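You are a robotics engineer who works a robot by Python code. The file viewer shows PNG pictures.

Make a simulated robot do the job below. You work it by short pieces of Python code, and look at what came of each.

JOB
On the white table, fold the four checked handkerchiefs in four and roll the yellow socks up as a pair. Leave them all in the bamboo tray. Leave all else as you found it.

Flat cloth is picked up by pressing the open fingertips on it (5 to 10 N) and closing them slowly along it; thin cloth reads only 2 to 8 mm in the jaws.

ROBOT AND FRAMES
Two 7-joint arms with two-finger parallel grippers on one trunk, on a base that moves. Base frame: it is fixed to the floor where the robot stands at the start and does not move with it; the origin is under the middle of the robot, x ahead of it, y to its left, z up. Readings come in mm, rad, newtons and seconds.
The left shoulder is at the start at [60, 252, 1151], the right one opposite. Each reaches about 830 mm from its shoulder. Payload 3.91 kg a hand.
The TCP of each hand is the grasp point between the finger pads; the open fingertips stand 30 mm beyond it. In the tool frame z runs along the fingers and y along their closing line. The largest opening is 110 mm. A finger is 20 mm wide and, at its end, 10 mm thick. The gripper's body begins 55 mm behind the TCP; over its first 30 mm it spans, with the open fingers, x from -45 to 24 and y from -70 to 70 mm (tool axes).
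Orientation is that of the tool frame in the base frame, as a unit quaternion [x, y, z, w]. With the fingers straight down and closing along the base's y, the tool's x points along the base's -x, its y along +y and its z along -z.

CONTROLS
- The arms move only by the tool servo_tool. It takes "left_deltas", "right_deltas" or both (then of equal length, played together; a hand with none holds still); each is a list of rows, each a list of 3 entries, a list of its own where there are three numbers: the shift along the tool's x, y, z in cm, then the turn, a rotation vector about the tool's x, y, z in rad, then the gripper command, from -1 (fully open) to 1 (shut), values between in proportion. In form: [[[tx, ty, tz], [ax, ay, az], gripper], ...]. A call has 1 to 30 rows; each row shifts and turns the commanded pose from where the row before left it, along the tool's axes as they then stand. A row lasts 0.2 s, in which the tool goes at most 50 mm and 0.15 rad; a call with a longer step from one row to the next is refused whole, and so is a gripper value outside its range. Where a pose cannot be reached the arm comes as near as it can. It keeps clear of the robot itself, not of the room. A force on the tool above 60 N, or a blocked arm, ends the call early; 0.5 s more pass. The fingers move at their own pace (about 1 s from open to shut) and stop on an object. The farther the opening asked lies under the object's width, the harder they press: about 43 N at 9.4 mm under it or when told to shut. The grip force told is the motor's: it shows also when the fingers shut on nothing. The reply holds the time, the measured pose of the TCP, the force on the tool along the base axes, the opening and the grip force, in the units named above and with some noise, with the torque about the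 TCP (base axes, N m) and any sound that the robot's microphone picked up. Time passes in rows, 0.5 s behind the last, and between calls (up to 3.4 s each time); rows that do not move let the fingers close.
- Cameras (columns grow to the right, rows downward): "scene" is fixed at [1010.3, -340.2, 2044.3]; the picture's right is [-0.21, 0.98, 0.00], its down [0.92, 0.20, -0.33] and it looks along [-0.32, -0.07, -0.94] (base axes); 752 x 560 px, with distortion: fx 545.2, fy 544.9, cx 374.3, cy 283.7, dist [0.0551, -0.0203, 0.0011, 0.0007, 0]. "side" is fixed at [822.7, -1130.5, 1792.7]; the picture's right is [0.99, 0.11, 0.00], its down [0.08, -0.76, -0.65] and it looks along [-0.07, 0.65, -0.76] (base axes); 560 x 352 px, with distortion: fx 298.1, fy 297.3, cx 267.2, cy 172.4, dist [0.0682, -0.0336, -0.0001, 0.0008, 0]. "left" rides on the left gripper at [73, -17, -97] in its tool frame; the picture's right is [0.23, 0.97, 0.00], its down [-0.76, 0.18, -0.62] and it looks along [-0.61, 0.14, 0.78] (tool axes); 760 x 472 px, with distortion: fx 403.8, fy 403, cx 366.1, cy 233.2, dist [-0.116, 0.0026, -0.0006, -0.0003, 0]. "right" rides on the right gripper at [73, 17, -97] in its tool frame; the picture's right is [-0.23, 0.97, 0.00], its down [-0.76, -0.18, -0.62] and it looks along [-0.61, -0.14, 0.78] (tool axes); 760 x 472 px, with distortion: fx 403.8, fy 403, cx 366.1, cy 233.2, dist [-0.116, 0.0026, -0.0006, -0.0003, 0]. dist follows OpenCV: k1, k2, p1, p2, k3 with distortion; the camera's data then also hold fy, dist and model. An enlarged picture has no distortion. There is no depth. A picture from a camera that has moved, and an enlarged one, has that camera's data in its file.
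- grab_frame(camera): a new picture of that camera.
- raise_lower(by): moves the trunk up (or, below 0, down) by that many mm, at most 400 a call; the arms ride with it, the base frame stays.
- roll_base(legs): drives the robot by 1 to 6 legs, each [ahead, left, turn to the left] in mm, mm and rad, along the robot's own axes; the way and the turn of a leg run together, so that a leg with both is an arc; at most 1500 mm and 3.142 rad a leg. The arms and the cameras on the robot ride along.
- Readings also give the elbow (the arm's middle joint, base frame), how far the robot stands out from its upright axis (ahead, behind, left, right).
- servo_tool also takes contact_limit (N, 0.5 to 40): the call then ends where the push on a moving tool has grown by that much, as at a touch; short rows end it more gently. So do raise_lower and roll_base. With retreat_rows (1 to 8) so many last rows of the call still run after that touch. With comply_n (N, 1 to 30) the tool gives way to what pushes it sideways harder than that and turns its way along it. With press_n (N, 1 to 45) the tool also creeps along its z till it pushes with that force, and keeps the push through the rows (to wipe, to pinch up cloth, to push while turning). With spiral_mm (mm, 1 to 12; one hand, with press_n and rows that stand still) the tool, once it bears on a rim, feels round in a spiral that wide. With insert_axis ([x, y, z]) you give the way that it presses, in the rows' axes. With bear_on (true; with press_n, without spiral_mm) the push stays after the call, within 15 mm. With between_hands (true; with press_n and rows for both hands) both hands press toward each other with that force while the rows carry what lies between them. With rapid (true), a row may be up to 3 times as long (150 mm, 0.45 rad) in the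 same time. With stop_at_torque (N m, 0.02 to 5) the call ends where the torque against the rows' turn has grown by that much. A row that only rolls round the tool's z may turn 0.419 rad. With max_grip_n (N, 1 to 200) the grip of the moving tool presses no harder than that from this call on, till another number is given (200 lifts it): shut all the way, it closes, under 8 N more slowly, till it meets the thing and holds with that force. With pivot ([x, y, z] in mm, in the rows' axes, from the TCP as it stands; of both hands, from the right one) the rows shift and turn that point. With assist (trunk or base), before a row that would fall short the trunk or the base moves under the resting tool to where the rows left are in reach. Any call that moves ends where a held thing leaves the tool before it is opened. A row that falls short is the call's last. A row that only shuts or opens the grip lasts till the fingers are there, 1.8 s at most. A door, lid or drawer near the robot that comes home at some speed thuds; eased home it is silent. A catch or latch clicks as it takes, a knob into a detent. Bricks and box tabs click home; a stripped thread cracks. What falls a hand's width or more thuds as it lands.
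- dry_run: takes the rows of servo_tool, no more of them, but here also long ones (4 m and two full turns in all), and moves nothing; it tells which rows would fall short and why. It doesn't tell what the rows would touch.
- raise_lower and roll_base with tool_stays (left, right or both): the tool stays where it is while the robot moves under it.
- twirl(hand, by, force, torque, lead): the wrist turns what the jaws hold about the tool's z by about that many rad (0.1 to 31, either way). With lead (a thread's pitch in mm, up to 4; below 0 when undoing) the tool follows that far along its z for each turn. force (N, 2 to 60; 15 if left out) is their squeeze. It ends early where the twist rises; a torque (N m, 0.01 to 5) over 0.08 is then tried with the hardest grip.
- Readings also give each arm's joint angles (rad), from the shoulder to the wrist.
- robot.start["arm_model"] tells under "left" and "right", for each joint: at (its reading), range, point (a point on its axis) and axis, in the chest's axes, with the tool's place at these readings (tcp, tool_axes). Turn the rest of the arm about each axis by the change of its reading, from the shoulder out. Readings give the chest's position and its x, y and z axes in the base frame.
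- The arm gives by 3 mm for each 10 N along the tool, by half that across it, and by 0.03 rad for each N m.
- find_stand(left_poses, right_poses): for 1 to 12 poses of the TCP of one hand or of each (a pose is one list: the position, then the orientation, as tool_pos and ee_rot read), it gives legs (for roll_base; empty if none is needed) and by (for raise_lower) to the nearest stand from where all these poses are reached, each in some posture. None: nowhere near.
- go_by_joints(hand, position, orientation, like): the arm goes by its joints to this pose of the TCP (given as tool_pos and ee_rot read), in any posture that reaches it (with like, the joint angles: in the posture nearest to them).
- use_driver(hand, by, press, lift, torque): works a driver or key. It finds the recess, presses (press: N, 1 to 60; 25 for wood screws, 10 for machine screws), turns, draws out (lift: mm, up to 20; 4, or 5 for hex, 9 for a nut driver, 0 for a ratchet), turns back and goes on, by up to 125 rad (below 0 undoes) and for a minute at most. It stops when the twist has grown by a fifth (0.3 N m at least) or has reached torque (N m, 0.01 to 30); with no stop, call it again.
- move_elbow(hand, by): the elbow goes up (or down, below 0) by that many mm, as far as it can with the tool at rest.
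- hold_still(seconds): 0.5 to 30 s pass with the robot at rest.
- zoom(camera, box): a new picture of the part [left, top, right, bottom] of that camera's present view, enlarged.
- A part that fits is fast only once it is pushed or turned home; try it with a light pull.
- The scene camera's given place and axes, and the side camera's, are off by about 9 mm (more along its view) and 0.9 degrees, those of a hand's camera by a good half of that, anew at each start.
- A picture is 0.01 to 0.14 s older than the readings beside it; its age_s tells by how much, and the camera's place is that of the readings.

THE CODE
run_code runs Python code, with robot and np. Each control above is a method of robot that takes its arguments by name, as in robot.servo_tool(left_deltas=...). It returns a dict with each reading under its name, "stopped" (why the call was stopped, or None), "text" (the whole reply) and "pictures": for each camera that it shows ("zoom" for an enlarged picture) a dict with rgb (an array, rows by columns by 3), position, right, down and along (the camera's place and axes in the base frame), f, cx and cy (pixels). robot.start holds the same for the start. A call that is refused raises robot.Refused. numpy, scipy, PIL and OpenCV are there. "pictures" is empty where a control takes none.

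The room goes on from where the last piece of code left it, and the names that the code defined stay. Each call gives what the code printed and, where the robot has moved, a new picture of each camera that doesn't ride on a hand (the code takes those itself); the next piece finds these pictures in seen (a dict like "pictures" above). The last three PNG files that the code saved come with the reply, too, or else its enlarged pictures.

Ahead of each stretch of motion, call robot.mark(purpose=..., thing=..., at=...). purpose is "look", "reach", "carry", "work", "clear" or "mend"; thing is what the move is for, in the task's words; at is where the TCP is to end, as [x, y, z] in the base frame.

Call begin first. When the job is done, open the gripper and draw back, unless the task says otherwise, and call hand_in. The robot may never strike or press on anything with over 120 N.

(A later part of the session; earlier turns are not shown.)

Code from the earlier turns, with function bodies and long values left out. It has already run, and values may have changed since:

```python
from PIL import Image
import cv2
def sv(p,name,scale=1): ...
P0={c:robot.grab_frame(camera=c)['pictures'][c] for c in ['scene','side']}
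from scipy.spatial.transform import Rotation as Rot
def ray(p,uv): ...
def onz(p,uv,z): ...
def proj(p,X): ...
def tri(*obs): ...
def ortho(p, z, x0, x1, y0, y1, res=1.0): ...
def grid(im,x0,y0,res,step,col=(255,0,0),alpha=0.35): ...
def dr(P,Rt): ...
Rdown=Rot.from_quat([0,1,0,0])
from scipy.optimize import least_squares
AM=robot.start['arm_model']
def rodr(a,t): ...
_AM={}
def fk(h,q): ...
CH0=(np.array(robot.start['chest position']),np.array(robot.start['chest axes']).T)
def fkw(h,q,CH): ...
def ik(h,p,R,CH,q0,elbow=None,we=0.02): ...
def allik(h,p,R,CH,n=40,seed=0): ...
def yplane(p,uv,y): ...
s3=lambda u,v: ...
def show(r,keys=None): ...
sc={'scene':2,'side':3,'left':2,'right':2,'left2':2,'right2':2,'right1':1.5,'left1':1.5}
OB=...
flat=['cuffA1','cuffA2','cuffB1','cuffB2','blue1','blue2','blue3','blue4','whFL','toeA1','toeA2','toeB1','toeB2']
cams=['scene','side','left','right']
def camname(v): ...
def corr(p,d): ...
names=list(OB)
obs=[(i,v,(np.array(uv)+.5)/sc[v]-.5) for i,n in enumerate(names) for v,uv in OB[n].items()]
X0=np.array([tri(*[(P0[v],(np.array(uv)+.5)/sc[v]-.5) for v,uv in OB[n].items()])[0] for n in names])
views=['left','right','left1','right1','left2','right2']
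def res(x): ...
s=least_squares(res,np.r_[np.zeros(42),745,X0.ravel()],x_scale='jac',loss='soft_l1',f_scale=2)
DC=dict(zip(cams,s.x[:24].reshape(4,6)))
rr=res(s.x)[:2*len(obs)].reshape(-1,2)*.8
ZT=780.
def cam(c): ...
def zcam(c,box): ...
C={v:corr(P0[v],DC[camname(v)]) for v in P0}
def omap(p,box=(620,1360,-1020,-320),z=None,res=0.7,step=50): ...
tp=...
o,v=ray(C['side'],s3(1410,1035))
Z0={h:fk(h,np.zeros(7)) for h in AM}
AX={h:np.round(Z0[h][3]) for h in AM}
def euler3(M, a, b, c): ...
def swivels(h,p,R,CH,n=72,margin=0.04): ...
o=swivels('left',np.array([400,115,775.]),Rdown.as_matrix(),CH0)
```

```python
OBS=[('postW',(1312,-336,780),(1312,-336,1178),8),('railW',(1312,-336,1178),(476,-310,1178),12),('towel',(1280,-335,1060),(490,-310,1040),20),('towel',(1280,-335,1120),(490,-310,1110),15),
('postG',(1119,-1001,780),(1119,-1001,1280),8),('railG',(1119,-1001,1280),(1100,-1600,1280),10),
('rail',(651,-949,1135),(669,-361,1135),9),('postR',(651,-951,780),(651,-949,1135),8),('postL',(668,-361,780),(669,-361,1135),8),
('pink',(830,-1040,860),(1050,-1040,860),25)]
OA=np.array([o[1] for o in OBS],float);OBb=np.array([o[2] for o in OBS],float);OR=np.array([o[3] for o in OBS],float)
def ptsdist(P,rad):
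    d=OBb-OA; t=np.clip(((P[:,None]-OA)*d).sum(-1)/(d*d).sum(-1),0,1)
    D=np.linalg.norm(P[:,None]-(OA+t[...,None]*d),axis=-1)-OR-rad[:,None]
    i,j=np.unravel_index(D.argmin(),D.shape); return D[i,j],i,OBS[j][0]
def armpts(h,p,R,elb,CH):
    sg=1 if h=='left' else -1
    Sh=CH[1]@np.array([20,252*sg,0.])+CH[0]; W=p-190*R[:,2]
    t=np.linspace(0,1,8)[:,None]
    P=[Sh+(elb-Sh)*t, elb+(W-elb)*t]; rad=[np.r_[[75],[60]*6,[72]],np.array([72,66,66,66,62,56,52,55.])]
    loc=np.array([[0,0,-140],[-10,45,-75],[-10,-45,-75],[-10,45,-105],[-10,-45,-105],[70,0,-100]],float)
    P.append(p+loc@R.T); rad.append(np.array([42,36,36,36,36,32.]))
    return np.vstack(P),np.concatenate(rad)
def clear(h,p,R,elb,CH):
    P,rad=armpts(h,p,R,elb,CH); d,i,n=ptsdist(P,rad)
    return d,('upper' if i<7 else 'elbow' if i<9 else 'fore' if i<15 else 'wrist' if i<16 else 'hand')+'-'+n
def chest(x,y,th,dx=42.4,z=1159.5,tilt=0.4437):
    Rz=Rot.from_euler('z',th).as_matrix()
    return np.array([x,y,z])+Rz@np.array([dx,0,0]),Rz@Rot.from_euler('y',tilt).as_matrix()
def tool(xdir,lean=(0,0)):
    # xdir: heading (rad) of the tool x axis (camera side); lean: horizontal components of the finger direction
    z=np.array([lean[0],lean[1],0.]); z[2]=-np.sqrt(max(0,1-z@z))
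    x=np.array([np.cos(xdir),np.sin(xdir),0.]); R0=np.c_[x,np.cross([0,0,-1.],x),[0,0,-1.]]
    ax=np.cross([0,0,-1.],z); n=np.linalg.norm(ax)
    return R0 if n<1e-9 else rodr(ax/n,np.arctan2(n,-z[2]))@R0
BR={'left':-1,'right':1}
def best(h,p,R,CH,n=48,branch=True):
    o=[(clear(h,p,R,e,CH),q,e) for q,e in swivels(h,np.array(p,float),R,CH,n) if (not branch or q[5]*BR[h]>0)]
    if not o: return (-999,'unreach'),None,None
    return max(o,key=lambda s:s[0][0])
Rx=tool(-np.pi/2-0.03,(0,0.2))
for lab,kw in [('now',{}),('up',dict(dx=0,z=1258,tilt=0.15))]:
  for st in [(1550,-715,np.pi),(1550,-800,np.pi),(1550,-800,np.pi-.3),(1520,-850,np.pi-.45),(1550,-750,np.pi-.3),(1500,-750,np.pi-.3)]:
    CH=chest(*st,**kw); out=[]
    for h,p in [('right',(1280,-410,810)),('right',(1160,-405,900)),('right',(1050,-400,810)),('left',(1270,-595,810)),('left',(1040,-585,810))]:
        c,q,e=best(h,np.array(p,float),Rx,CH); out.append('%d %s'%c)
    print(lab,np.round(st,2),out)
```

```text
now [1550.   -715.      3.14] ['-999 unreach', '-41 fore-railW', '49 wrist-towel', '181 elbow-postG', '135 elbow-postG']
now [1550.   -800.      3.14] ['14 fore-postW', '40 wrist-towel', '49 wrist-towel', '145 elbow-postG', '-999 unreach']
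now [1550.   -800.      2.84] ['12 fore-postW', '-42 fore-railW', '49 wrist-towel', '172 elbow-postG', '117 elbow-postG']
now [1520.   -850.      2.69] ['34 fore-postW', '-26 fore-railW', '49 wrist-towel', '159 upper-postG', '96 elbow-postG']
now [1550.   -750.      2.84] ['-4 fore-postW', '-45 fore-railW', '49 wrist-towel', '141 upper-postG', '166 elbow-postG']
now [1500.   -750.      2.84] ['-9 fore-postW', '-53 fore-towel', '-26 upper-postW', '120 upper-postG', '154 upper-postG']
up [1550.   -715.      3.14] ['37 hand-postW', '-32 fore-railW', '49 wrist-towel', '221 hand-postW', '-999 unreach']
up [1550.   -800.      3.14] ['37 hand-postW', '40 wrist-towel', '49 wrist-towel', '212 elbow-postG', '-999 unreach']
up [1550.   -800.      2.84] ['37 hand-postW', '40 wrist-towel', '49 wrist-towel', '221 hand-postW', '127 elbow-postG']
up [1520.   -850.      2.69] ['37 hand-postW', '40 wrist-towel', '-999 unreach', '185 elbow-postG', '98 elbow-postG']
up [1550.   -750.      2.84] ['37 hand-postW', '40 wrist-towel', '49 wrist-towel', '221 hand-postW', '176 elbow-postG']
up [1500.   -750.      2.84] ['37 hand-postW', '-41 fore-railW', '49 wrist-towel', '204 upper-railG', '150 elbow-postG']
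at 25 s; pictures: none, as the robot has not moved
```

```python
z=zcam('scene',[150,290,230,400]); sv(z,'a.png',1.5)
z=zcam('left',[330,240,430,350]); sv(z,'b.png',1.5)
z=zcam('left',[410,30,540,170]); sv(z,'c.png',1.5)
```

```text
at 25 s; pictures: a.png, b.png, c.png
```

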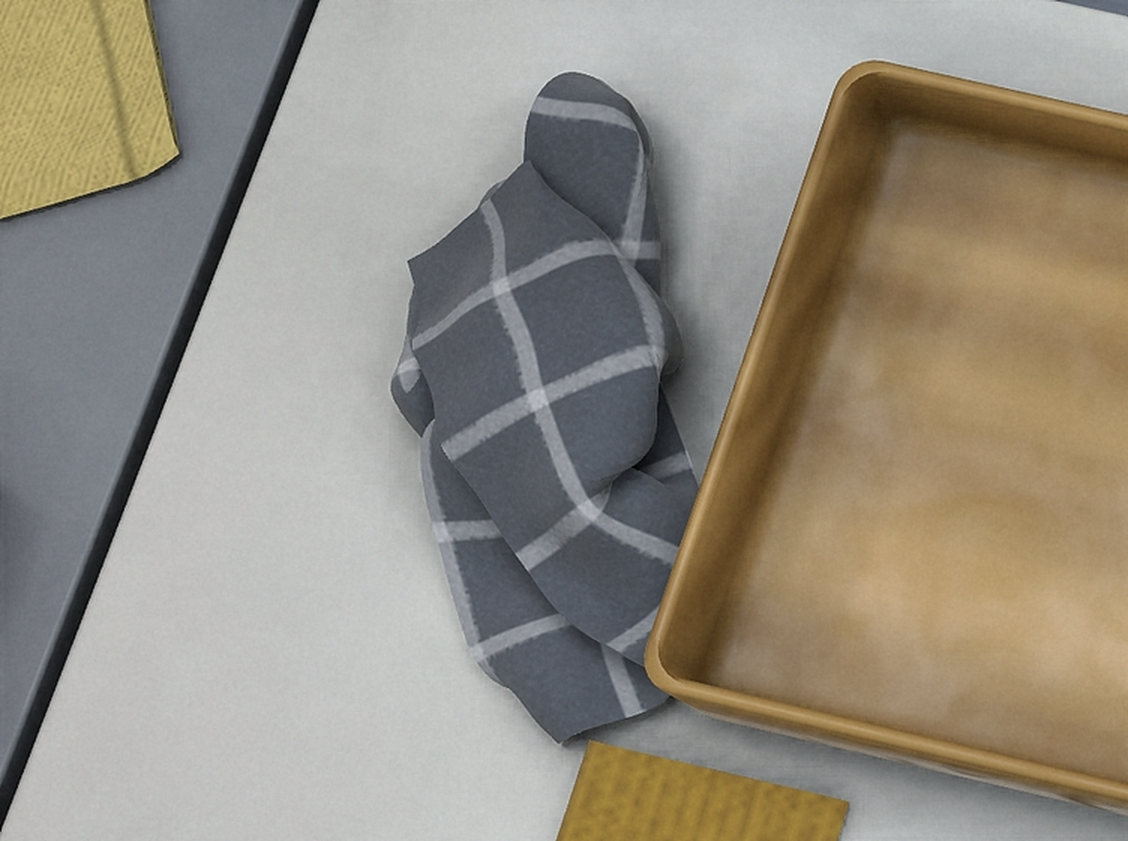

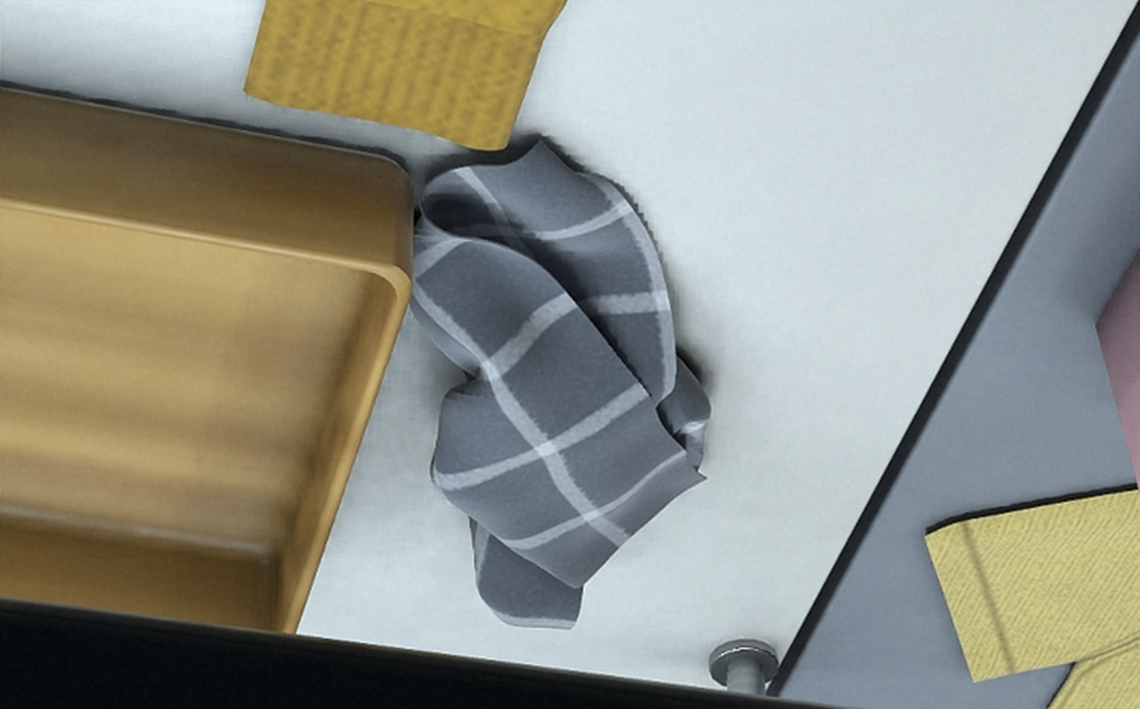

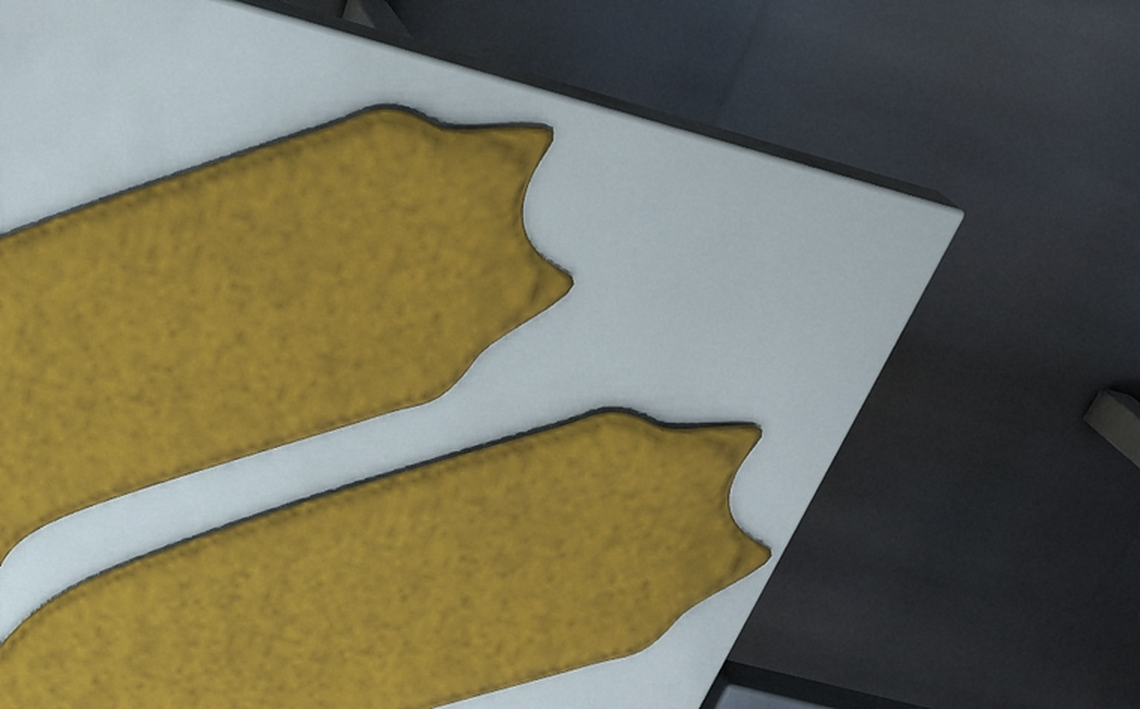

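```python
robot.mark(purpose='reach',thing='blue checked handkerchief',at=[1372,-353,1256])
r=robot.raise_lower(by=100,tool_stays='both'); show(r); print(r['chest axes']); S=r
def CHof(r): 
    return np.array(r['chest position'],float),Rot.from_matrix(np.array(r['chest axes'],float).T).as_matrix()
CH=CHof(S); b=S['robot x, y, heading']
print(Rot.from_euler('z',-b[2]).apply(CH[0]-np.array([b[0],b[1],0])), Rot.from_matrix(CH[1]).as_euler('ZYX'))
```

```text
stopped: None
time_s 27.7 | robot x, y, heading [1697.4, -715.1, 3.139] | chest position [1713.9, -718.6, 1261.7] | stands out [410.0, 280.0, 330.0, 590.0] | trunk travel left (down, up) [-513.0, 1.0] | 
left [1329.6, -699.5, 1262.6] [1.0, 0.003, 0.002, 0.001] F [-0.1, 0.1, -0.2] w 109.9 g 0.0 elb [1403.9, -996.9, 1423.9] q [2.217, 0.169, -1.611, 1.576, 2.087, -1.618, 1.415]
right [1371.5, -353.2, 1255.4] [1.0, 0.0, 0.003, -0.001] F [-0.1, 0.0, 0.2] w 109.9 g 0.1 elb [1644.0, -214.1, 1471.9] q [0.024, 2.251, 0.314, 2.026, -0.885, 1.429, -2.595]
[[-0.9922, 0.0008, -0.125], [-0.0008, -1.0, 0.0], [-0.125, 0.0001, 0.9922]]
[ -16.51    3.46 1261.7 ] [ 3.14  0.13 -0.  ]
at 28 s; pictures: scene, side
```

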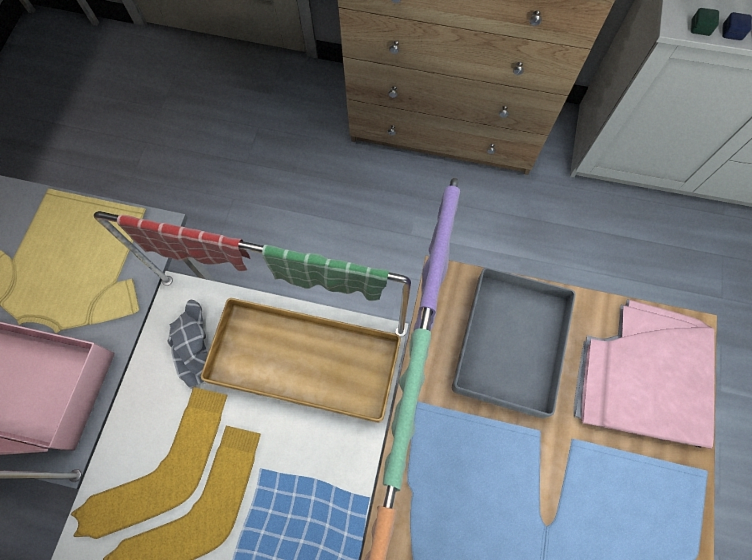

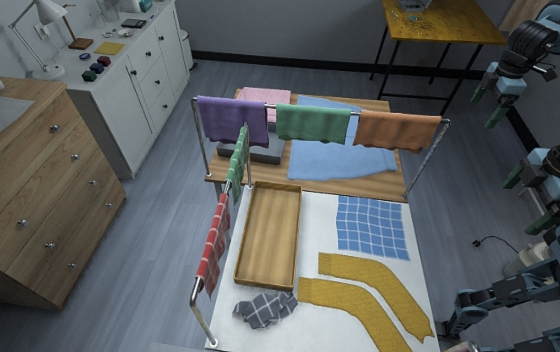

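```python
UP=dict(dx=-16.5,z=1261.7,tilt=0.125)
Rr=tool(-np.pi/2-0.03,(0,0.12)); Rl=tool(-np.pi/2-0.03)
Ry=tool(-0.03,(-0.25,0))
poses=[('right',(1263,-408,810),Rr),('right',(1160,-402,900),Rr),('right',(1080,-397,815),Rr),('left',(1252,-595,810),Rl),('left',(1075,-585,815),Rl),
('right',(1095,-585,810),Ry),('right',(1095,-410,820),Ry),('right',(820,-450,860),tool(0,(-0.6,0.1)))]
for st in [(1500,-780,np.pi),(1460,-800,np.pi),(1500,-780,np.pi-.25),(1460,-780,np.pi-.25),(1460,-820,np.pi-.25),(1460,-780,np.pi-.4),(1440,-820,np.pi-.45)]:
    CH=chest(*st,**UP); out=[]
    for h,p,R in poses:
        c,q,e=best(h,np.array(p,float),R,CH); 
        ok=[qq for qq,ee in swivels(h,np.array(p,float),R,CH,48) if qq[5]*BR[h]>0 and clear(h,np.array(p,float),R,ee,CH)[0]>15 and ee[2]<1250]
        out.append('%d %s'%c+(' q3<%.1f..%.1f'%(max(k[2] for k in ok),min(k[2] for k in ok)) if ok else ''))
    print(np.round(st,2),out)
```

```text
[1500.   -780.      3.14] ['24 fore-postW q3<0.0..-0.0', '-14 fore-railW', '29 wrist-towel q3<2.5..0.5', '164 elbow-postG q3<-1.3..-1.8', '-999 unreach', '18 elbow-postW q3<-0.7..-0.7', '20 wrist-towel q3<2.5..2.4', '75 wrist-towel q3<2.4..-2.5']
[1460.   -800.      3.14] ['28 hand-postW q3<2.5..0.1', '23 wrist-towel', '29 wrist-towel q3<0.9..0.5', '-999 unreach', '-999 unreach', '14 elbow-postW', '20 wrist-towel q3<2.4..2.3', '75 wrist-towel q3<2.4..0.7']
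[1500.   -780.      2.89] ['28 hand-postW q3<0.3..-0.4', '-35 fore-postW', '29 wrist-towel q3<0.6..0.2', '192 wrist-towel q3<-0.9..-2.3', '126 elbow-postG q3<-0.8..-2.4', '74 fore-postW q3<-0.8..-2.5', '-22 fore-postW', '-999 unreach']
[1460.   -780.      2.89] ['28 hand-postW q3<0.3..-0.3', '-37 fore-railW', '29 wrist-towel q3<0.4..0.2', '191 upper-railG q3<-0.9..-2.2', '112 elbow-postG q3<-0.7..-2.3', '36 elbow-postW q3<-0.9..-0.9', '-26 fore-postW', '75 wrist-towel q3<2.5..-2.4']
[1460.   -820.      2.89] ['28 hand-postW q3<0.5..-0.3', '-14 fore-towel', '29 wrist-towel q3<0.6..0.3', '129 elbow-postG q3<-1.1..-2.0', '-999 unreach', '77 fore-postW q3<-0.7..-2.5', '-26 fore-postW', '-999 unreach']
[1460.   -780.      2.74] ['28 hand-postW q3<0.2..-0.6', '-23 fore-postW', '29 wrist-towel q3<0.3..0.1', '155 upper-railG q3<-0.7..-2.4', '132 elbow-postG q3<-0.5..-2.5', '73 fore-postW q3<-0.9..-1.1', '-21 fore-postW', '-999 unreach']
[1440.   -820.      2.69] ['28 hand-postW q3<0.3..-0.8', '23 wrist-towel q3<0.2..0.2', '29 wrist-towel q3<0.3..-0.6', '125 upper-railG q3<-0.9..-2.3', '91 upper-postG q3<-0.6..-2.5', '112 fore-postW q3<-0.8..-2.5', '-16 fore-postW', '-999 unreach']
at 28 s; pictures: none, as the robot has not moved
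```

```python
Rx=tool(-np.pi/2)
poses=[('right',(985,-668,814),tool(0,(-0.35,0))),('right',(918,-767,816),tool(0,(-0.35,0))),('left',(1248,-818,814),tool(-1.07)),('left',(1180,-917,816),tool(-1.07)),
('right',(1060,-585,812),tool(0,(-0.2,0))),('right',(960,-685,812),tool(0,(-0.2,0))),
('right',(1055,-495,812),Rx),('left',(1055,-695,812),Rx),('right',(1080,-495,950),Rx),('left',(1080,-695,950),Rx),('right',(1170,-495,815),tool(-np.pi/2,(-0.4,0))),('left',(1170,-695,815),tool(-np.pi/2,(-0.4,0))),
('right',(1100,-595,815),tool(0,(-0.2,0))),('right',(900,-560,980),tool(0,(-0.3,0))),('right',(785,-480,830),tool(0,(-0.4,0)))]
for st in [(1480,-740,np.pi),(1440,-740,np.pi),(1440,-700,np.pi),(1460,-740,np.pi-.15),(1440,-760,np.pi-.15),(1460,-740,np.pi-.3)]:
    CH=chest(*st,**UP); out=[]
    for h,p,R in poses:
        p=np.array(p,float)
        so=[(qq,clear(h,p,R,ee,CH)) for qq,ee in swivels(h,p,R,CH,48) if qq[5]*BR[h]>0 and qq[2]<0.1 and qq[2]>-1.7]
        if not so: out.append('--'); continue
        cs=[c[0] for _,c in so]; ok=[q[2] for q,c in so if c[0]>10]
        out.append('%s%d/%d'%(h[0],min(cs),max(cs))+('(%.1f)'%min(ok) if ok and min(cs)<=10 else ''))
    print(np.round(st,2),' '.join(out))
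```

```text
[1480.   -740.      3.14] r-8/151(-1.1) r118/125 l65/146 l24/29 r-84/-17 r40/145 r-73/6 l0/148(-1.4) r-77/-51 l-43/37(-1.1) r-63/-63 l40/212 r-78/-5 r-62/22(-0.5) --
[1440.   -740.      3.14] r-26/125(-0.2) r96/105 l51/146 l17/29 r-72/-31 r13/125 r-76/-1 l-40/141(-1.2) r-69/-46 l-77/-11 -- l36/212 r-75/-48 r-73/15(-0.4) r2/23(-1.0)
[1440.   -700.      3.14] r-30/99(-0.3) r75/78 l59/146 l23/29 r-76/-49 r10/52 r-76/-45 l-33/166(-1.2) r-68/-55 l-77/-12 -- l35/212 r-73/-55 r-75/-17 r-15/13(-0.5)
[1460.   -740.      2.99] r2/34(-1.2) -- l32/146 l9/29(-1.4) r-80/10(-0.8) r55/97 r-78/6 l-55/157(-1.0) r-77/-56 l-73/-38 r-63/-35 l-17/212(-1.5) r-82/-3 r-51/23(-0.6) --
[1440.   -760.      2.99] r-5/30(-1.2) r126/134 l20/146 l3/29(-1.4) r-83/10(-0.7) r41/93 r-80/9 l-66/133(-0.9) r-75/-53 l-69/-51 r-60/-60 l-5/195(-1.5) r-79/-4 r-59/21(-0.6) --
[1460.   -740.      2.84] r27/64 -- l0/146(-1.5) l-1/29(-1.1) r-60/24(-0.9) r98/123 r-76/17(-0.6) l-71/158(-0.8) r-71/-52 l-68/-56 r-40/1 l-37/180(-1.4) r-68/34(-1.0) r-16/45(-0.9) --
at 28 s; pictures: none, as the robot has not moved
```

```python
import time
def window(h,p,R,CH,n=48):
    p=np.array(p,float)
    so=[(qq,clear(h,p,R,ee,CH)[0]) for qq,ee in swivels(h,p,R,CH,n,margin=0.08) if qq[5]*BR[h]>0 and -2.0<qq[2]<0.1 and qq[1]>0.05]
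    if not so: return -1,0
    return sum(c>15 for _,c in so),len(so)
t0=time.time(); out=[]
cen=np.array([1070,-595.])
for x in [1440,1480,1520]:
  for y in [-780,-830,-880,-930]:
    for th in [0.15,0.3,0.45,0.6,0.75]:
        CH=chest(x,y,np.pi-th,**UP)
        for ph in [0,np.pi/2]:
            a=np.array([np.sin(ph),np.cos(ph)])*88; xd=np.arctan2(-a[1],-a[0])
            f=np.array([-np.cos(th),np.sin(th)])
            fa=a/88*(f@a/88)
            w=[]
            for h,sg in [('right',1),('left',-1)]:
                w.append(window(h,[*(cen+sg*a),812],tool(xd,fa*0.2),CH,36))
                w.append(window(h,[*(cen+sg*a),940],tool(xd,f*0.35),CH,36))
            out.append((min(k[0] for k in w),x,y,th,round(ph,1),w))
out.sort(key=lambda s:-s[0]); print(time.time()-t0)
for o in out[:14]: print(o)
print([o for o in out if o[4]==0][:6])
```

```text
3.7213473320007324
(np.int64(2), 1440, -780, 0.75, 1.6, [(np.int64(5), 6), (np.int64(2), 4), (np.int64(4), 10), (np.int64(2), 10)])
(np.int64(2), 1520, -780, 0.6, 1.6, [(np.int64(4), 4), (np.int64(4), 5), (np.int64(8), 8), (np.int64(2), 9)])
(np.int64(1), 1440, -780, 0.6, 1.6, [(np.int64(4), 7), (np.int64(1), 5), (np.int64(3), 8), (np.int64(1), 9)])
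(np.int64(1), 1480, -780, 0.45, 1.6, [(np.int64(3), 6), (np.int64(2), 7), (np.int64(4), 4), (np.int64(1), 8)])
(np.int64(1), 1480, -780, 0.6, 1.6, [(np.int64(5), 7), (np.int64(3), 7), (np.int64(8), 8), (np.int64(1), 9)])
(np.int64(1), 1480, -830, 0.75, 1.6, [(np.int64(5), 5), (np.int64(5), 5), (np.int64(3), 9), (np.int64(1), 10)])
(np.int64(1), 1520, -780, 0.3, 0, [(np.int64(3), 8), (np.int64(1), 7), (np.int64(2), 8), (np.int64(1), 8)])
(np.int64(0), 1440, -780, 0.15, 0, [(np.int64(0), 8), (np.int64(0), 7), (np.int64(0), 4), (np.int64(0), 7)])
(np.int64(0), 1440, -780, 0.3, 0, [(np.int64(1), 8), (np.int64(0), 7), (np.int64(0), 8), (np.int64(0), 7)])
(np.int64(0), 1440, -780, 0.45, 0, [(np.int64(2), 8), (np.int64(1), 7), (np.int64(1), 9), (np.int64(0), 6)])
(np.int64(0), 1440, -780, 0.45, 1.6, [(np.int64(3), 6), (np.int64(0), 6), (np.int64(6), 6), (np.int64(0), 8)])
(np.int64(0), 1440, -780, 0.6, 0, [(np.int64(1), 5), (np.int64(1), 7), (np.int64(1), 10), (np.int64(0), 7)])
(np.int64(0), 1440, -830, 0.3, 0, [(np.int64(2), 8), (np.int64(1), 7), (np.int64(0), 5), (np.int64(0), 7)])
(np.int64(0), 1440, -830, 0.45, 0, [(np.int64(3), 7), (np.int64(2), 7), (np.int64(0), 8), (np.int64(0), 8)])
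[(np.int64(1), 1520, -780, 0.3, 0, [(np.int64(3), 8), (np.int64(1), 7), (np.int64(2), 8), (np.int64(1), 8)]), (np.int64(0), 1440, -780, 0.15, 0, [(np.int64(0), 8), (np.int64(0), 7), (np.int64(0), 4), (np.int64(0), 7)]), (np.int64(0), 1440, -780, 0.3, 0, [(np.int64(1), 8), (np.int64(0), 7), (np.int64(0), 8), (np.int64(0), 7)]), (np.int64(0), 1440, -780, 0.45, 0, [(np.int64(2), 8), (np.int64(1), 7), (np.int64(1), 9), (np.int64(0), 6)]), (np.int64(0), 1440, -780, 0.6, 0, [(np.int64(1), 5), (np.int64(1), 7), (np.int64(1), 10), (np.int64(0), 7)]), (np.int64(0), 1440, -830, 0.3, 0, [(np.int64(2), 8), (np.int64(1), 7), (np.int64(0), 5), (np.int64(0), 7)])]
at 28 s; pictures: none, as the robot has not moved
```

```python
def armpts(h,p,R,elb,CH):
    sg=1 if h=='left' else -1
    Sh=CH[1]@np.array([20,252*sg,0.])+CH[0]; W=p-190*R[:,2]
    t=np.linspace(0,1,8)[:,None]
    P=[Sh+(elb-Sh)*t, elb+(W-elb)*t]; rad=[np.r_[[75,60],[50]*5,[60]],np.array([60,55,55,55,55,50,42,48.])]
    loc=np.array([[0,0,-140],[-10,45,-72],[-10,-45,-72],[-5,35,-105],[-5,-35,-105],[65,0,-100]],float)
    P.append(p+loc@R.T); rad.append(np.array([40,32,32,34,34,32.]))
    return np.vstack(P),np.concatenate(rad)
def overlay(p,scale,st,CH):
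    im=np.array(Image.fromarray(p['rgb']).resize((int(p['rgb'].shape[1]*scale),int(p['rgb'].shape[0]*scale)),Image.LANCZOS))
    for h in ['left','right']:
        P,rad=armpts(h,np.array(st[h+'_tool_pos']),Rot.from_quat(st[h+'_ee_rot']).as_matrix(),np.array(st[h+'_elbow']),CH)
        for X,rr in zip(P,rad):
            v=X-p['position']; v/=np.linalg.norm(v); a=np.cross(v,[0,0,1.]);a/=np.linalg.norm(a);b=np.cross(v,a)
            if v@p['along']<0.55: continue
            t=np.linspace(0,2*np.pi,30)[:,None]
            uv=(proj(p,X+rr*(np.cos(t)*a+np.sin(t)*b))+.5)*scale
            cv2.polylines(im,[uv.astype(np.int32)],True,(255,255,0),1)
    return im
sv(overlay(C['side'],5,robot.start,CH0)[:800,:1100],'a.png'); sv(overlay(C['scene'],3,robot.start,CH0)[:520,1100:],'b.png')
z=zcam('side',[420,0,560,352]); sv(overlay(z,2.5,S,CHof(S)),'c.png')
```

```text
at 28 s; pictures: a.png, b.png, c.png
```

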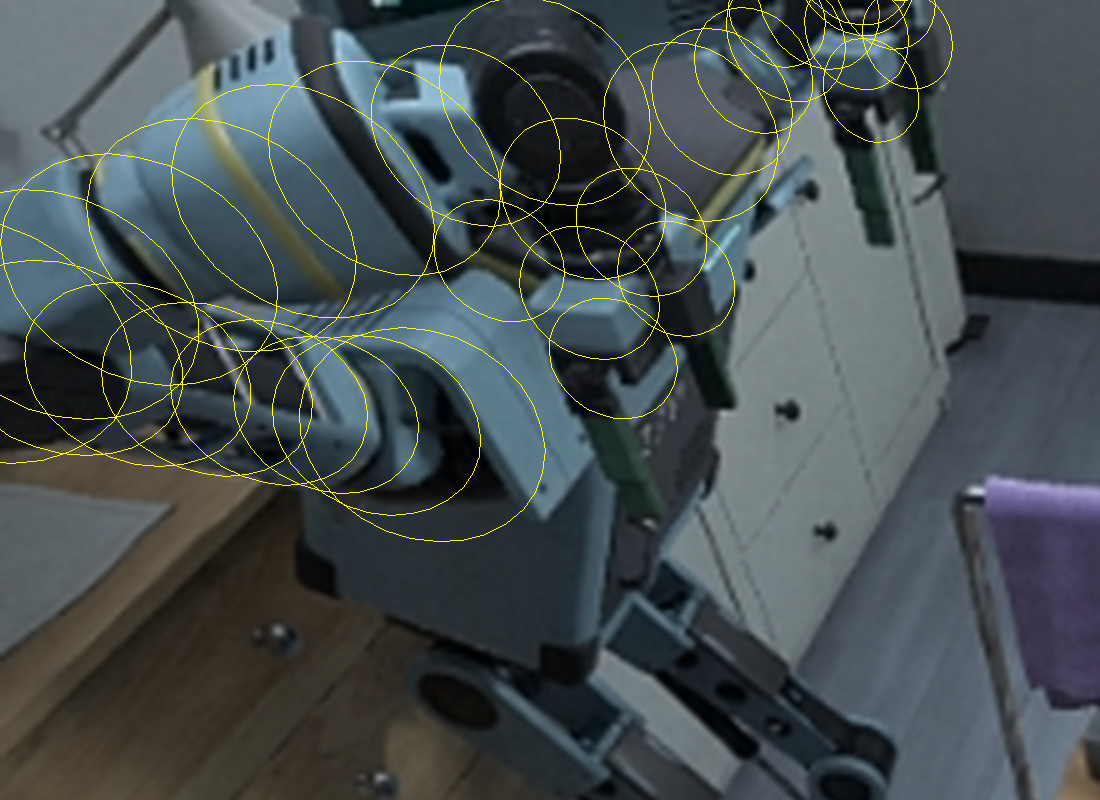

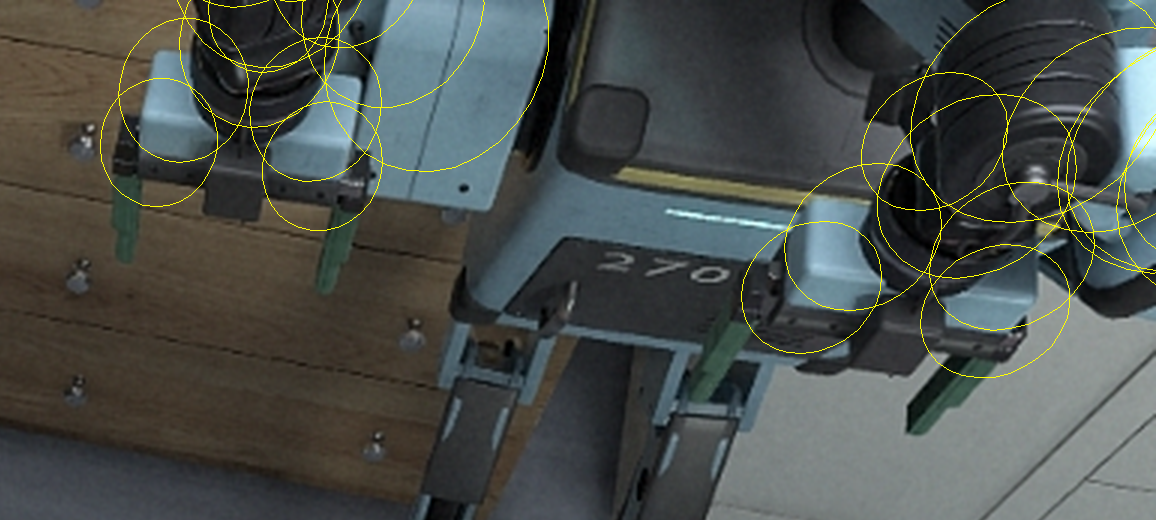

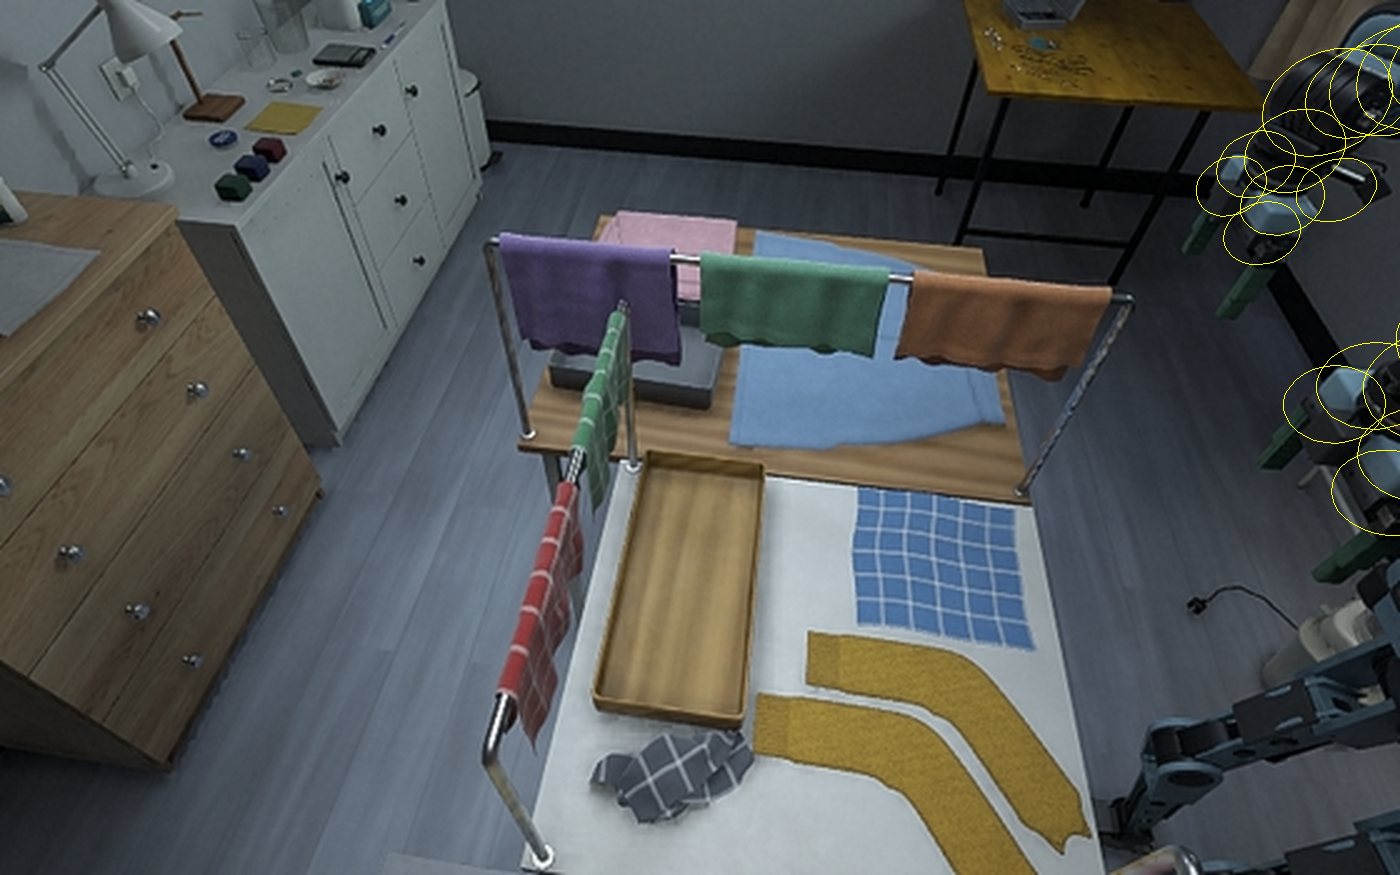

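```python
def armpts(h,p,R,elb,CH):
    sg=1 if h=='left' else -1
    Sh=CH[1]@np.array([20,252*sg,0.])+CH[0]; W=p-190*R[:,2]
    t=np.linspace(0,1,8)[:,None]
    P=[Sh+(elb-Sh)*t, elb+(W-elb)*t]; rad=[np.r_[[75,60],[48]*5,[60]],np.array([60,52,58,68,70,55,40,46.])]
    loc=np.array([[0,0,-140],[-10,45,-72],[-10,-45,-72],[-5,35,-105],[-5,-35,-105],[68,0,-105]],float)
    P.append(p+loc@R.T); rad.append(np.array([40,32,32,34,34,32.]))
    return np.vstack(P),np.concatenate(rad)
def prof(h,p,R,CH,n=36):
    p=np.array(p,float)
    so=sorted([(qq[2],clear(h,p,R,ee,CH)[0],ee[2]) for qq,ee in swivels(h,p,R,CH,n,margin=0.05) if qq[5]*BR[h]>0 and qq[2]<0.1 and qq[0]>0],reverse=True)
    return ' '.join('%.1f:%d'%(a,b) for a,b,c in so)
for st in [(1460,-740,np.pi),(1500,-770,np.pi-.25),(1540,-760,np.pi-.2)]:
  for lab,kw in [('up',UP),('mid',{})]:
    CH=chest(*st,**kw); print(np.round(st,2),lab)
    for h,p,R in [('right',(1070,-505,812),Rx),('right',(1070,-505,940),tool(-np.pi/2,(-.3,0))),('left',(1070,-685,812),Rx),('left',(1070,-685,940),tool(-np.pi/2,(-.3,0)))]:
        print('   ',h,p[2],prof(h,p,R,CH))
```

```text
[1460.   -740.      3.14] up
    right 812 -0.4:-3 -0.5:-34 -0.7:-54 -0.9:-41 -1.1:-52 -1.3:-66 -1.6:-51 -1.8:-56 -2.0:-51 -2.2:-62 -2.4:-32
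    right 940 -0.3:-16 -0.5:-42 -0.6:-54 -0.8:-65 -1.0:-53 -1.3:-62 -1.6:-49 -1.9:-61 -2.1:-46 -2.3:-22
    left 812 -0.6:147 -0.7:130 -0.9:106 -1.0:80 -1.2:56 -1.3:35 -1.4:16 -1.6:1 -1.7:-8 -1.9:-11 -2.0:-6 -2.2:4 -2.3:20 -2.4:39
    left 940 -0.7:158 -0.8:125 -0.9:90 -1.1:57 -1.2:28 -1.3:2 -1.4:-19 -1.6:-36 -1.7:-47 -1.8:-48 -2.0:-38 -2.1:-22 -2.2:0 -2.3:34 -2.4:71
[1460.   -740.      3.14] mid
    right 812 -0.6:-40 -0.8:-43 -1.0:-39 -1.3:-42 -1.5:-58 -1.8:-66 -2.1:-53 -2.3:-60
    right 940 -0.9:-69 -1.2:-57 -1.5:-77 -1.9:-52 -2.2:-66 -2.4:-43
    left 812 -1.2:-26 -1.3:-49 -1.5:-52 -1.6:-38 -1.7:-42 -1.9:-36 -2.0:-24 -2.1:-9 -2.2:8 -2.3:29 -2.4:54
    left 940 -1.4:-34 -1.5:-42 -1.6:-41 -1.7:-38 -1.8:-32 -1.9:-19 -2.0:-8 -2.1:17 -2.2:53 -2.3:91
[1500.   -770.      2.89] up
    right 812 -0.6:44 -0.8:21 -1.0:0 -1.1:-19 -1.3:-36 -1.5:-49 -1.7:-52 -1.9:-42 -2.1:-46 -2.2:-28 -2.4:-3
    right 940 -0.5:38 -0.6:17 -0.7:-4 -0.9:-24 -1.1:-39 -1.3:-48 -1.5:-44 -1.7:-54 -1.9:-39 -2.1:-16 -2.3:2 -2.5:23
    left 812 -0.3:155 -0.4:139 -0.6:117 -0.7:90 -0.8:64 -1.0:39 -1.1:17 -1.3:-1 -1.5:-17 -1.6:-26 -1.8:-26 -1.9:-18 -2.1:-4 -2.2:11 -2.4:30
    left 940 -0.5:155 -0.7:83 -0.9:48 -1.0:17 -1.1:-10 -1.3:-33 -1.4:-51 -1.6:-58 -1.7:-49 -1.9:-38 -2.0:-24 -2.2:-8 -2.3:20 -2.4:55
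[1500.   -770.      2.89] mid
    right 812 -0.9:-60 -1.1:-45 -1.2:-38 -1.5:-39 -1.7:-62 -1.9:-53 -2.1:-58 -2.2:-52 -2.4:-43
    right 940 -0.8:-35 -1.0:-59 -1.2:-63 -1.4:-54 -1.6:-53 -1.9:-57 -2.1:-48 -2.3:-24 -2.4:0
    left 812 -1.1:-39 -1.2:-51 -1.4:-42 -1.5:-48 -1.7:-37 -1.8:-27 -2.0:-21 -2.1:-10 -2.3:5 -2.4:24 -2.5:46
    left 940 -1.4:-30 -1.6:-29 -1.7:-29 -1.9:-22 -2.0:-17 -2.1:-6 -2.2:12 -2.3:43 -2.4:76
[1540.   -760.      2.94] up
    right 812 -0.5:65 -0.6:46 -0.8:26 -1.0:8 -1.1:-8 -1.3:-21 -1.5:-32 -1.7:-36 -1.9:-33 -2.1:-29 -2.2:-17 -2.4:2
    right 940 -0.5:35 -0.6:16 -0.8:-2 -0.9:-19 -1.1:-34 -1.3:-44 -1.5:-48 -1.7:-49 -1.9:-36 -2.1:-13 -2.3:4 -2.4:24
    left 812 -0.2:165 -0.4:152 -0.5:139 -0.7:123 -0.8:102 -1.0:82 -1.1:64 -1.3:49 -1.4:36 -1.6:26 -1.8:22 -1.9:22 -2.1:27 -2.2:37 -2.4:51
    left 940 -0.5:167 -0.6:147 -0.7:115 -0.8:85 -1.0:57 -1.1:33 -1.3:12 -1.4:-3 -1.6:-16 -1.7:-23 -1.9:-22 -2.0:-14 -2.2:0 -2.3:26 -2.4:59
[1540.   -760.      2.94] mid
    right 812 -0.7:-32 -0.9:-55 -1.1:-50 -1.3:-34 -1.5:-44 -1.7:-59 -1.9:-48 -2.1:-64 -2.2:-58 -2.4:-46
    right 940 -0.8:-38 -1.0:-62 -1.2:-60 -1.4:-58 -1.6:-52 -1.9:-60 -2.1:-48 -2.3:-22 -2.4:0
    left 812 -0.9:23 -1.0:-3 -1.2:-27 -1.3:-45 -1.5:-55 -1.7:-49 -1.8:-39 -2.0:-27 -2.1:-13 -2.3:4 -2.4:26
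    left 940 -1.3:-49 -1.4:-49 -1.6:-44 -1.7:-42 -1.9:-41 -2.0:-34 -2.1:-19 -2.3:9 -2.4:47 -2.5:87
at 28 s; pictures: none, as the robot has not moved
```

```python
def pose(h,st=None):
    st=st or S; return np.array(st[h+'_tool_pos'],float),Rot.from_quat(st[h+'_ee_rot']).as_matrix()
def qof(h,st=None): return np.array((st or S)[h+'_joint angles'])
def jpath(h,q1,CH,n=11):
    q0=qof(h); out=[]
    for t in np.linspace(0,1,n):
        p,R,P=fkw(h,q0+(q1-q0)*t,CH); out.append((p.round(),P[3].round(),clear(h,p,R,P[3],CH)))
    return out
def pick(h,p,R,CH,q3=-0.5,br=None):
    br=br or BR[h]
    so=[(qq,ee) for qq,ee in swivels(h,np.array(p,float),R,CH,144,margin=0.08) if qq[5]*br>0 and qq[1]<1.57]
    return min(so,key=lambda s:abs(s[0][2]-q3)) if so else None
RcufR=tool(-0.03,(-0.4,0)); RtoeL=tool(-1.07)
for st in [(1470,-760,np.pi),(1450,-770,np.pi-.08),(1480,-740,np.pi)]:
    CH=chest(*st,**UP); print(st)
    for h,p,R in [('right',(985,-668,814),RcufR),('right',(918,-767,816),RcufR),('left',(1248,-818,814),RtoeL),('left',(1180,-917,816),RtoeL),('right',(1060,-585,812),tool(0,(-0.3,0)))]:
        print('   ',h,p,prof(h,p,R,CH))
CH=CHof(S)
for h,p,R in [('right',(1230,-640,930),RcufR),('left',(1440,-800,930),RtoeL)]:
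    q,e=pick(h,p,R,CH); print(h,q,e)
    for o in jpath(h,q,CH): print('   ',o)
```

```text
(1470, -760, 3.141592653589793)
    right (985, -668, 814) -1.2:19 -1.3:2 -1.5:-1 -1.7:5 -1.9:10 -2.0:27 -2.2:42 -2.3:66 -2.5:96
    right (918, -767, 816) -1.1:137 -1.3:133 -1.4:130 -1.6:129 -1.7:130 -1.9:132 -2.0:136 -2.2:141 -2.3:148 -2.5:153
    left (1248, -818, 814) -0.7:150 -0.9:146 -1.0:128 -1.1:110 -1.3:93 -1.4:77 -1.6:57 -1.8:39 -1.9:24 -2.1:9 -2.2:-4 -2.3:-22 -2.4:-50
    left (1180, -917, 816) -0.2:33 -0.3:33 -0.4:33 -0.5:33 -0.6:33 -0.8:33 -1.0:33 -1.1:33 -1.3:30 -1.6:21 -1.8:13 -2.0:2 -2.2:-9 -2.3:-21 -2.5:-29
    right (1060, -585, 812) -0.8:-14 -0.9:-46 -1.1:-53 -1.3:-70 -1.5:-48 -1.8:-66 -2.0:-46 -2.2:-52 -2.3:-18 -2.5:19
(1450, -770, 3.061592653589793)
    right (985, -668, 814) -1.2:27 -1.3:8 -1.5:0 -1.7:6 -1.8:9 -2.0:25 -2.2:38 -2.3:61 -2.5:91
    right (918, -767, 816) -1.1:145 -1.3:137 -1.4:132 -1.6:131 -1.7:135 -1.9:137 -2.0:140 -2.2:146 -2.3:152 -2.5:159
    left (1248, -818, 814) -0.9:134 -1.0:115 -1.1:96 -1.3:78 -1.5:56 -1.6:35 -1.8:16 -1.9:0 -2.1:-20 -2.2:-36 -2.3:-52 -2.5:-43
    left (1180, -917, 816) -0.5:33 -0.6:33 -0.8:33 -0.9:33 -1.1:29 -1.4:19 -1.6:10 -1.8:0 -2.0:-13 -2.2:-27 -2.4:-40
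    right (1060, -585, 812) -0.8:0 -1.0:-32 -1.1:-58 -1.3:-68 -1.5:-56 -1.8:-65 -2.0:-48 -2.2:-55 -2.3:-24 -2.5:12
(1480, -740, 3.141592653589793)
    right (985, -668, 814) -0.2:151 -1.2:20 -1.3:4 -1.5:0 -1.7:7 -1.8:10 -2.0:26 -2.2:39 -2.3:61 -2.5:89
    right (918, -767, 816) -1.1:134 -1.2:130 -1.4:127 -1.5:126 -1.7:126 -1.9:128 -2.0:130 -2.2:134 -2.3:139 -2.5:144
    left (1248, -818, 814) -0.7:150 -0.8:150 -0.9:132 -1.1:115 -1.3:98 -1.4:82 -1.6:63 -1.8:46 -1.9:30 -2.1:17 -2.2:3 -2.4:-19 -2.5:-42
    left (1180, -917, 816) -0.1:33 -0.2:33 -0.3:33 -0.4:33 -0.5:33 -0.6:33 -0.8:33 -0.9:33 -1.1:33 -1.3:33 -1.6:25 -1.8:17 -2.0:7 -2.2:-4 -2.4:-15
    right (1060, -585, 812) -0.8:-18 -1.0:-49 -1.1:-51 -1.3:-67 -1.5:-52 -1.7:-63 -1.9:-47 -2.1:-57 -2.3:-25 -2.5:11
right [ 0.79  0.27 -0.9   1.77 -2.77  1.71 -2.19] [1477.73 -400.46 1013.17]
    (array([1371., -353., 1255.]), array([1644., -214., 1472.]), (np.float64(115.50828389420033), 'hand-railW'))
    (array([1365., -293., 1224.]), array([1661., -174., 1418.]), (np.float64(82.28754265427807), 'hand-railW'))
    (array([1361., -249., 1176.]), array([1670., -148., 1356.]), (np.float64(49.719966378491065), 'hand-railW'))
    (array([1355., -227., 1117.]), array([1668., -135., 1290.]), (np.float64(34.0566906929391), 'hand-railW'))
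    (array([1344., -230., 1054.]), array([1657., -136., 1224.]), (np.float64(32.44809768577866), 'hand-postW'))
    (array([1327., -257.,  994.]), array([1636., -152., 1162.]), (np.float64(1.278652354883775), 'hand-towel'))
    (array([1306., -306.,  944.]), array([1608., -182., 1107.]), (np.float64(-32.884704948853404), 'hand-towel'))
    (array([1282., -373.,  910.]), array([1575., -223., 1063.]), (np.float64(-27.966014714572015), 'hand-postW'))
    (array([1258., -454.,  896.]), array([1540., -275., 1033.]), (np.float64(16.18388596336837), 'fore-postW'))
    (array([1239., -545.,  902.]), array([1506., -335., 1016.]), (np.float64(59.120441764383514), 'fore-postW'))
    (array([1230., -640.,  930.]), array([1478., -401., 1013.]), (np.float64(109.97959803399729), 'elbow-postW'))
left [ 0.86  0.46 -1.24  2.23  0.91 -1.91  0.45] [ 1478.3  -1094.17  1035.48]
    (array([1330., -699., 1263.]), array([1404., -997., 1424.]), (np.float64(247.49078933326405), 'fore-railG'))
    (array([1326., -711., 1219.]), array([ 1386., -1007.,  1384.]), (np.float64(214.86005882000768), 'fore-railG'))
    (array([1326., -722., 1177.]), array([ 1373., -1016.,  1342.]), (np.float64(190.25323867007063), 'fore-railG'))
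    (array([1330., -733., 1136.]), array([ 1367., -1026.,  1299.]), (np.float64(175.8158273974137), 'fore-railG'))
    (array([1337., -742., 1098.]), array([ 1366., -1036.,  1255.]), (np.float64(172.9379983773175), 'fore-railG'))
    (array([1348., -751., 1062.]), array([ 1372., -1046.,  1212.]), (np.float64(178.5158989064174), 'fore-postG'))
    (array([1362., -760., 1029.]), array([ 1383., -1056.,  1171.]), (np.float64(187.4074096966586), 'fore-postG'))
    (array([1378., -769., 1000.]), array([ 1400., -1065.,  1132.]), (np.float64(201.2367360900929), 'fore-postG'))
    (array([1397., -778.,  973.]), array([ 1422., -1075.,  1096.]), (np.float64(219.69823580219906), 'fore-postG'))
    (array([1418., -789.,  950.]), array([ 1448., -1085.,  1064.]), (np.float64(242.33457389736702), 'fore-postG'))
    (array([1440., -800.,  930.]), array([ 1478., -1094.,  1036.]), (np.float64(267.762083464245), 'fore-postG'))
at 28 s; pictures: none, as the robot has not moved
```

```python
BR={'left':-1,'right':-1}
for st in [(1470,-760,np.pi),(1450,-770,np.pi-.08),(1450,-800,np.pi-.08)]:
    CH=chest(*st,**UP); print(st)
    for h,p,R in [('right',(985,-668,814),RcufR),('right',(918,-767,816),RcufR),('right',(1060,-585,812),tool(0,(-0.3,0)))]:
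        print('   ',h,p,prof(h,p,R,CH))
CH=CHof(S)
for h,p,R in [('right',(1260,-640,960),RcufR)]:
    q,e=pick(h,p,R,CH,-0.6); print(h,q,e)
    for o in jpath(h,q,CH): print('   ',o)
```

```text
(1470, -760, 3.141592653589793)
    right (985, -668, 814) -0.2:158 -0.3:158 -0.4:139 -0.5:108 -0.7:80 -0.8:58 -1.0:42 -1.2:19 -1.3:2 -1.5:-1 -1.7:5 -1.9:10 -2.0:27 -2.2:42 -2.3:66 -2.5:96
    right (918, -767, 816) -0.3:158 -0.5:157 -0.6:154 -0.8:150 -0.9:143 -1.1:137 -1.3:133 -1.4:130 -1.6:129 -1.7:130 -1.9:132 -2.0:136 -2.2:141 -2.3:148 -2.5:153
    right (1060, -585, 812) -0.0:158 -0.1:156 -0.2:132 -0.4:96 -0.5:57 -0.6:20 -0.8:-14 -0.9:-46 -1.1:-53 -1.3:-70 -1.5:-48 -1.8:-66 -2.0:-46 -2.2:-52 -2.3:-18 -2.5:19
(1450, -770, 3.061592653589793)
    right (985, -668, 814) -0.2:165 -0.3:165 -0.4:153 -0.6:121 -0.7:91 -0.9:67 -1.0:49 -1.2:27 -1.3:8 -1.5:0 -1.7:6 -1.8:9 -2.0:25 -2.2:38 -2.3:61 -2.5:91
    right (918, -767, 816) -0.5:165 -0.7:163 -0.8:159 -1.0:152 -1.1:145 -1.3:137 -1.4:132 -1.6:131 -1.7:135 -1.9:137 -2.0:140 -2.2:146 -2.3:152 -2.5:159
    right (1060, -585, 812) -0.0:165 -0.1:165 -0.3:143 -0.4:112 -0.5:73 -0.6:36 -0.8:0 -1.0:-32 -1.1:-58 -1.3:-68 -1.5:-56 -1.8:-65 -2.0:-48 -2.2:-55 -2.3:-24 -2.5:12
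(1450, -800, 3.061592653589793)
    right (985, -668, 814) -0.2:188 -0.3:188 -0.4:163 -0.5:130 -0.7:99 -0.8:73 -1.0:54 -1.2:30 -1.3:12 -1.5:6 -1.7:12 -1.9:17 -2.0:32 -2.2:48 -2.4:73 -2.5:104
    right (918, -767, 816) -0.4:172 -0.5:172 -0.7:172 -0.8:172 -1.0:160 -1.1:146 -1.3:136 -1.4:131 -1.6:131 -1.7:135 -1.9:141 -2.1:151 -2.2:164 -2.4:172 -2.5:172
    right (1060, -585, 812) 0.0:188 -0.1:172 -0.2:149 -0.3:124 -0.5:86 -0.6:48 -0.7:13 -0.9:-19 -1.1:-47 -1.3:-63 -1.6:-48 -1.8:-69 -2.0:-47 -2.2:-43 -2.4:-9
right [ 0.56  0.04 -0.59  1.92  0.05 -1.91  0.64] [1532.02 -470.45  966.88]
    (array([1371., -353., 1255.]), array([1644., -214., 1472.]), (np.float64(115.50828389420033), 'hand-railW'))
    (array([1329., -374., 1243.]), array([1658., -171., 1411.]), (np.float64(74.54151682574114), 'hand-railW'))
    (array([1283., -379., 1252.]), array([1665., -144., 1342.]), (np.float64(38.62346126395151), 'hand-railW'))
    (array([1239., -362., 1262.]), array([1665., -134., 1268.]), (np.float64(17.040826192878527), 'hand-railW'))
    (array([1201., -328., 1252.]), array([1657., -141., 1194.]), (np.float64(8.701394476078349), 'hand-railW'))
    (array([1171., -300., 1211.]), array([1642., -165., 1125.]), (np.float64(-9.875230352461074), 'hand-railW'))
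    (array([1152., -299., 1142.]), array([1621., -205., 1064.]), (np.float64(-39.02387572751079), 'hand-railW'))
    (array([1146., -340., 1062.]), array([1597., -259., 1016.]), (np.float64(-26.973486805119737), 'hand-towel'))
    (array([1160., -422.,  994.]), array([1572., -323.,  983.]), (np.float64(26.767014470291898), 'hand-towel'))
    (array([1198., -531.,  958.]), array([1550., -395.,  967.]), (np.float64(106.26806354387293), 'fore-postW'))
    (array([1260., -640.,  960.]), array([1532., -470.,  967.]), (np.float64(171.91208427658094), 'fore-postW'))
at 28 s; pictures: none, as the robot has not moved
```

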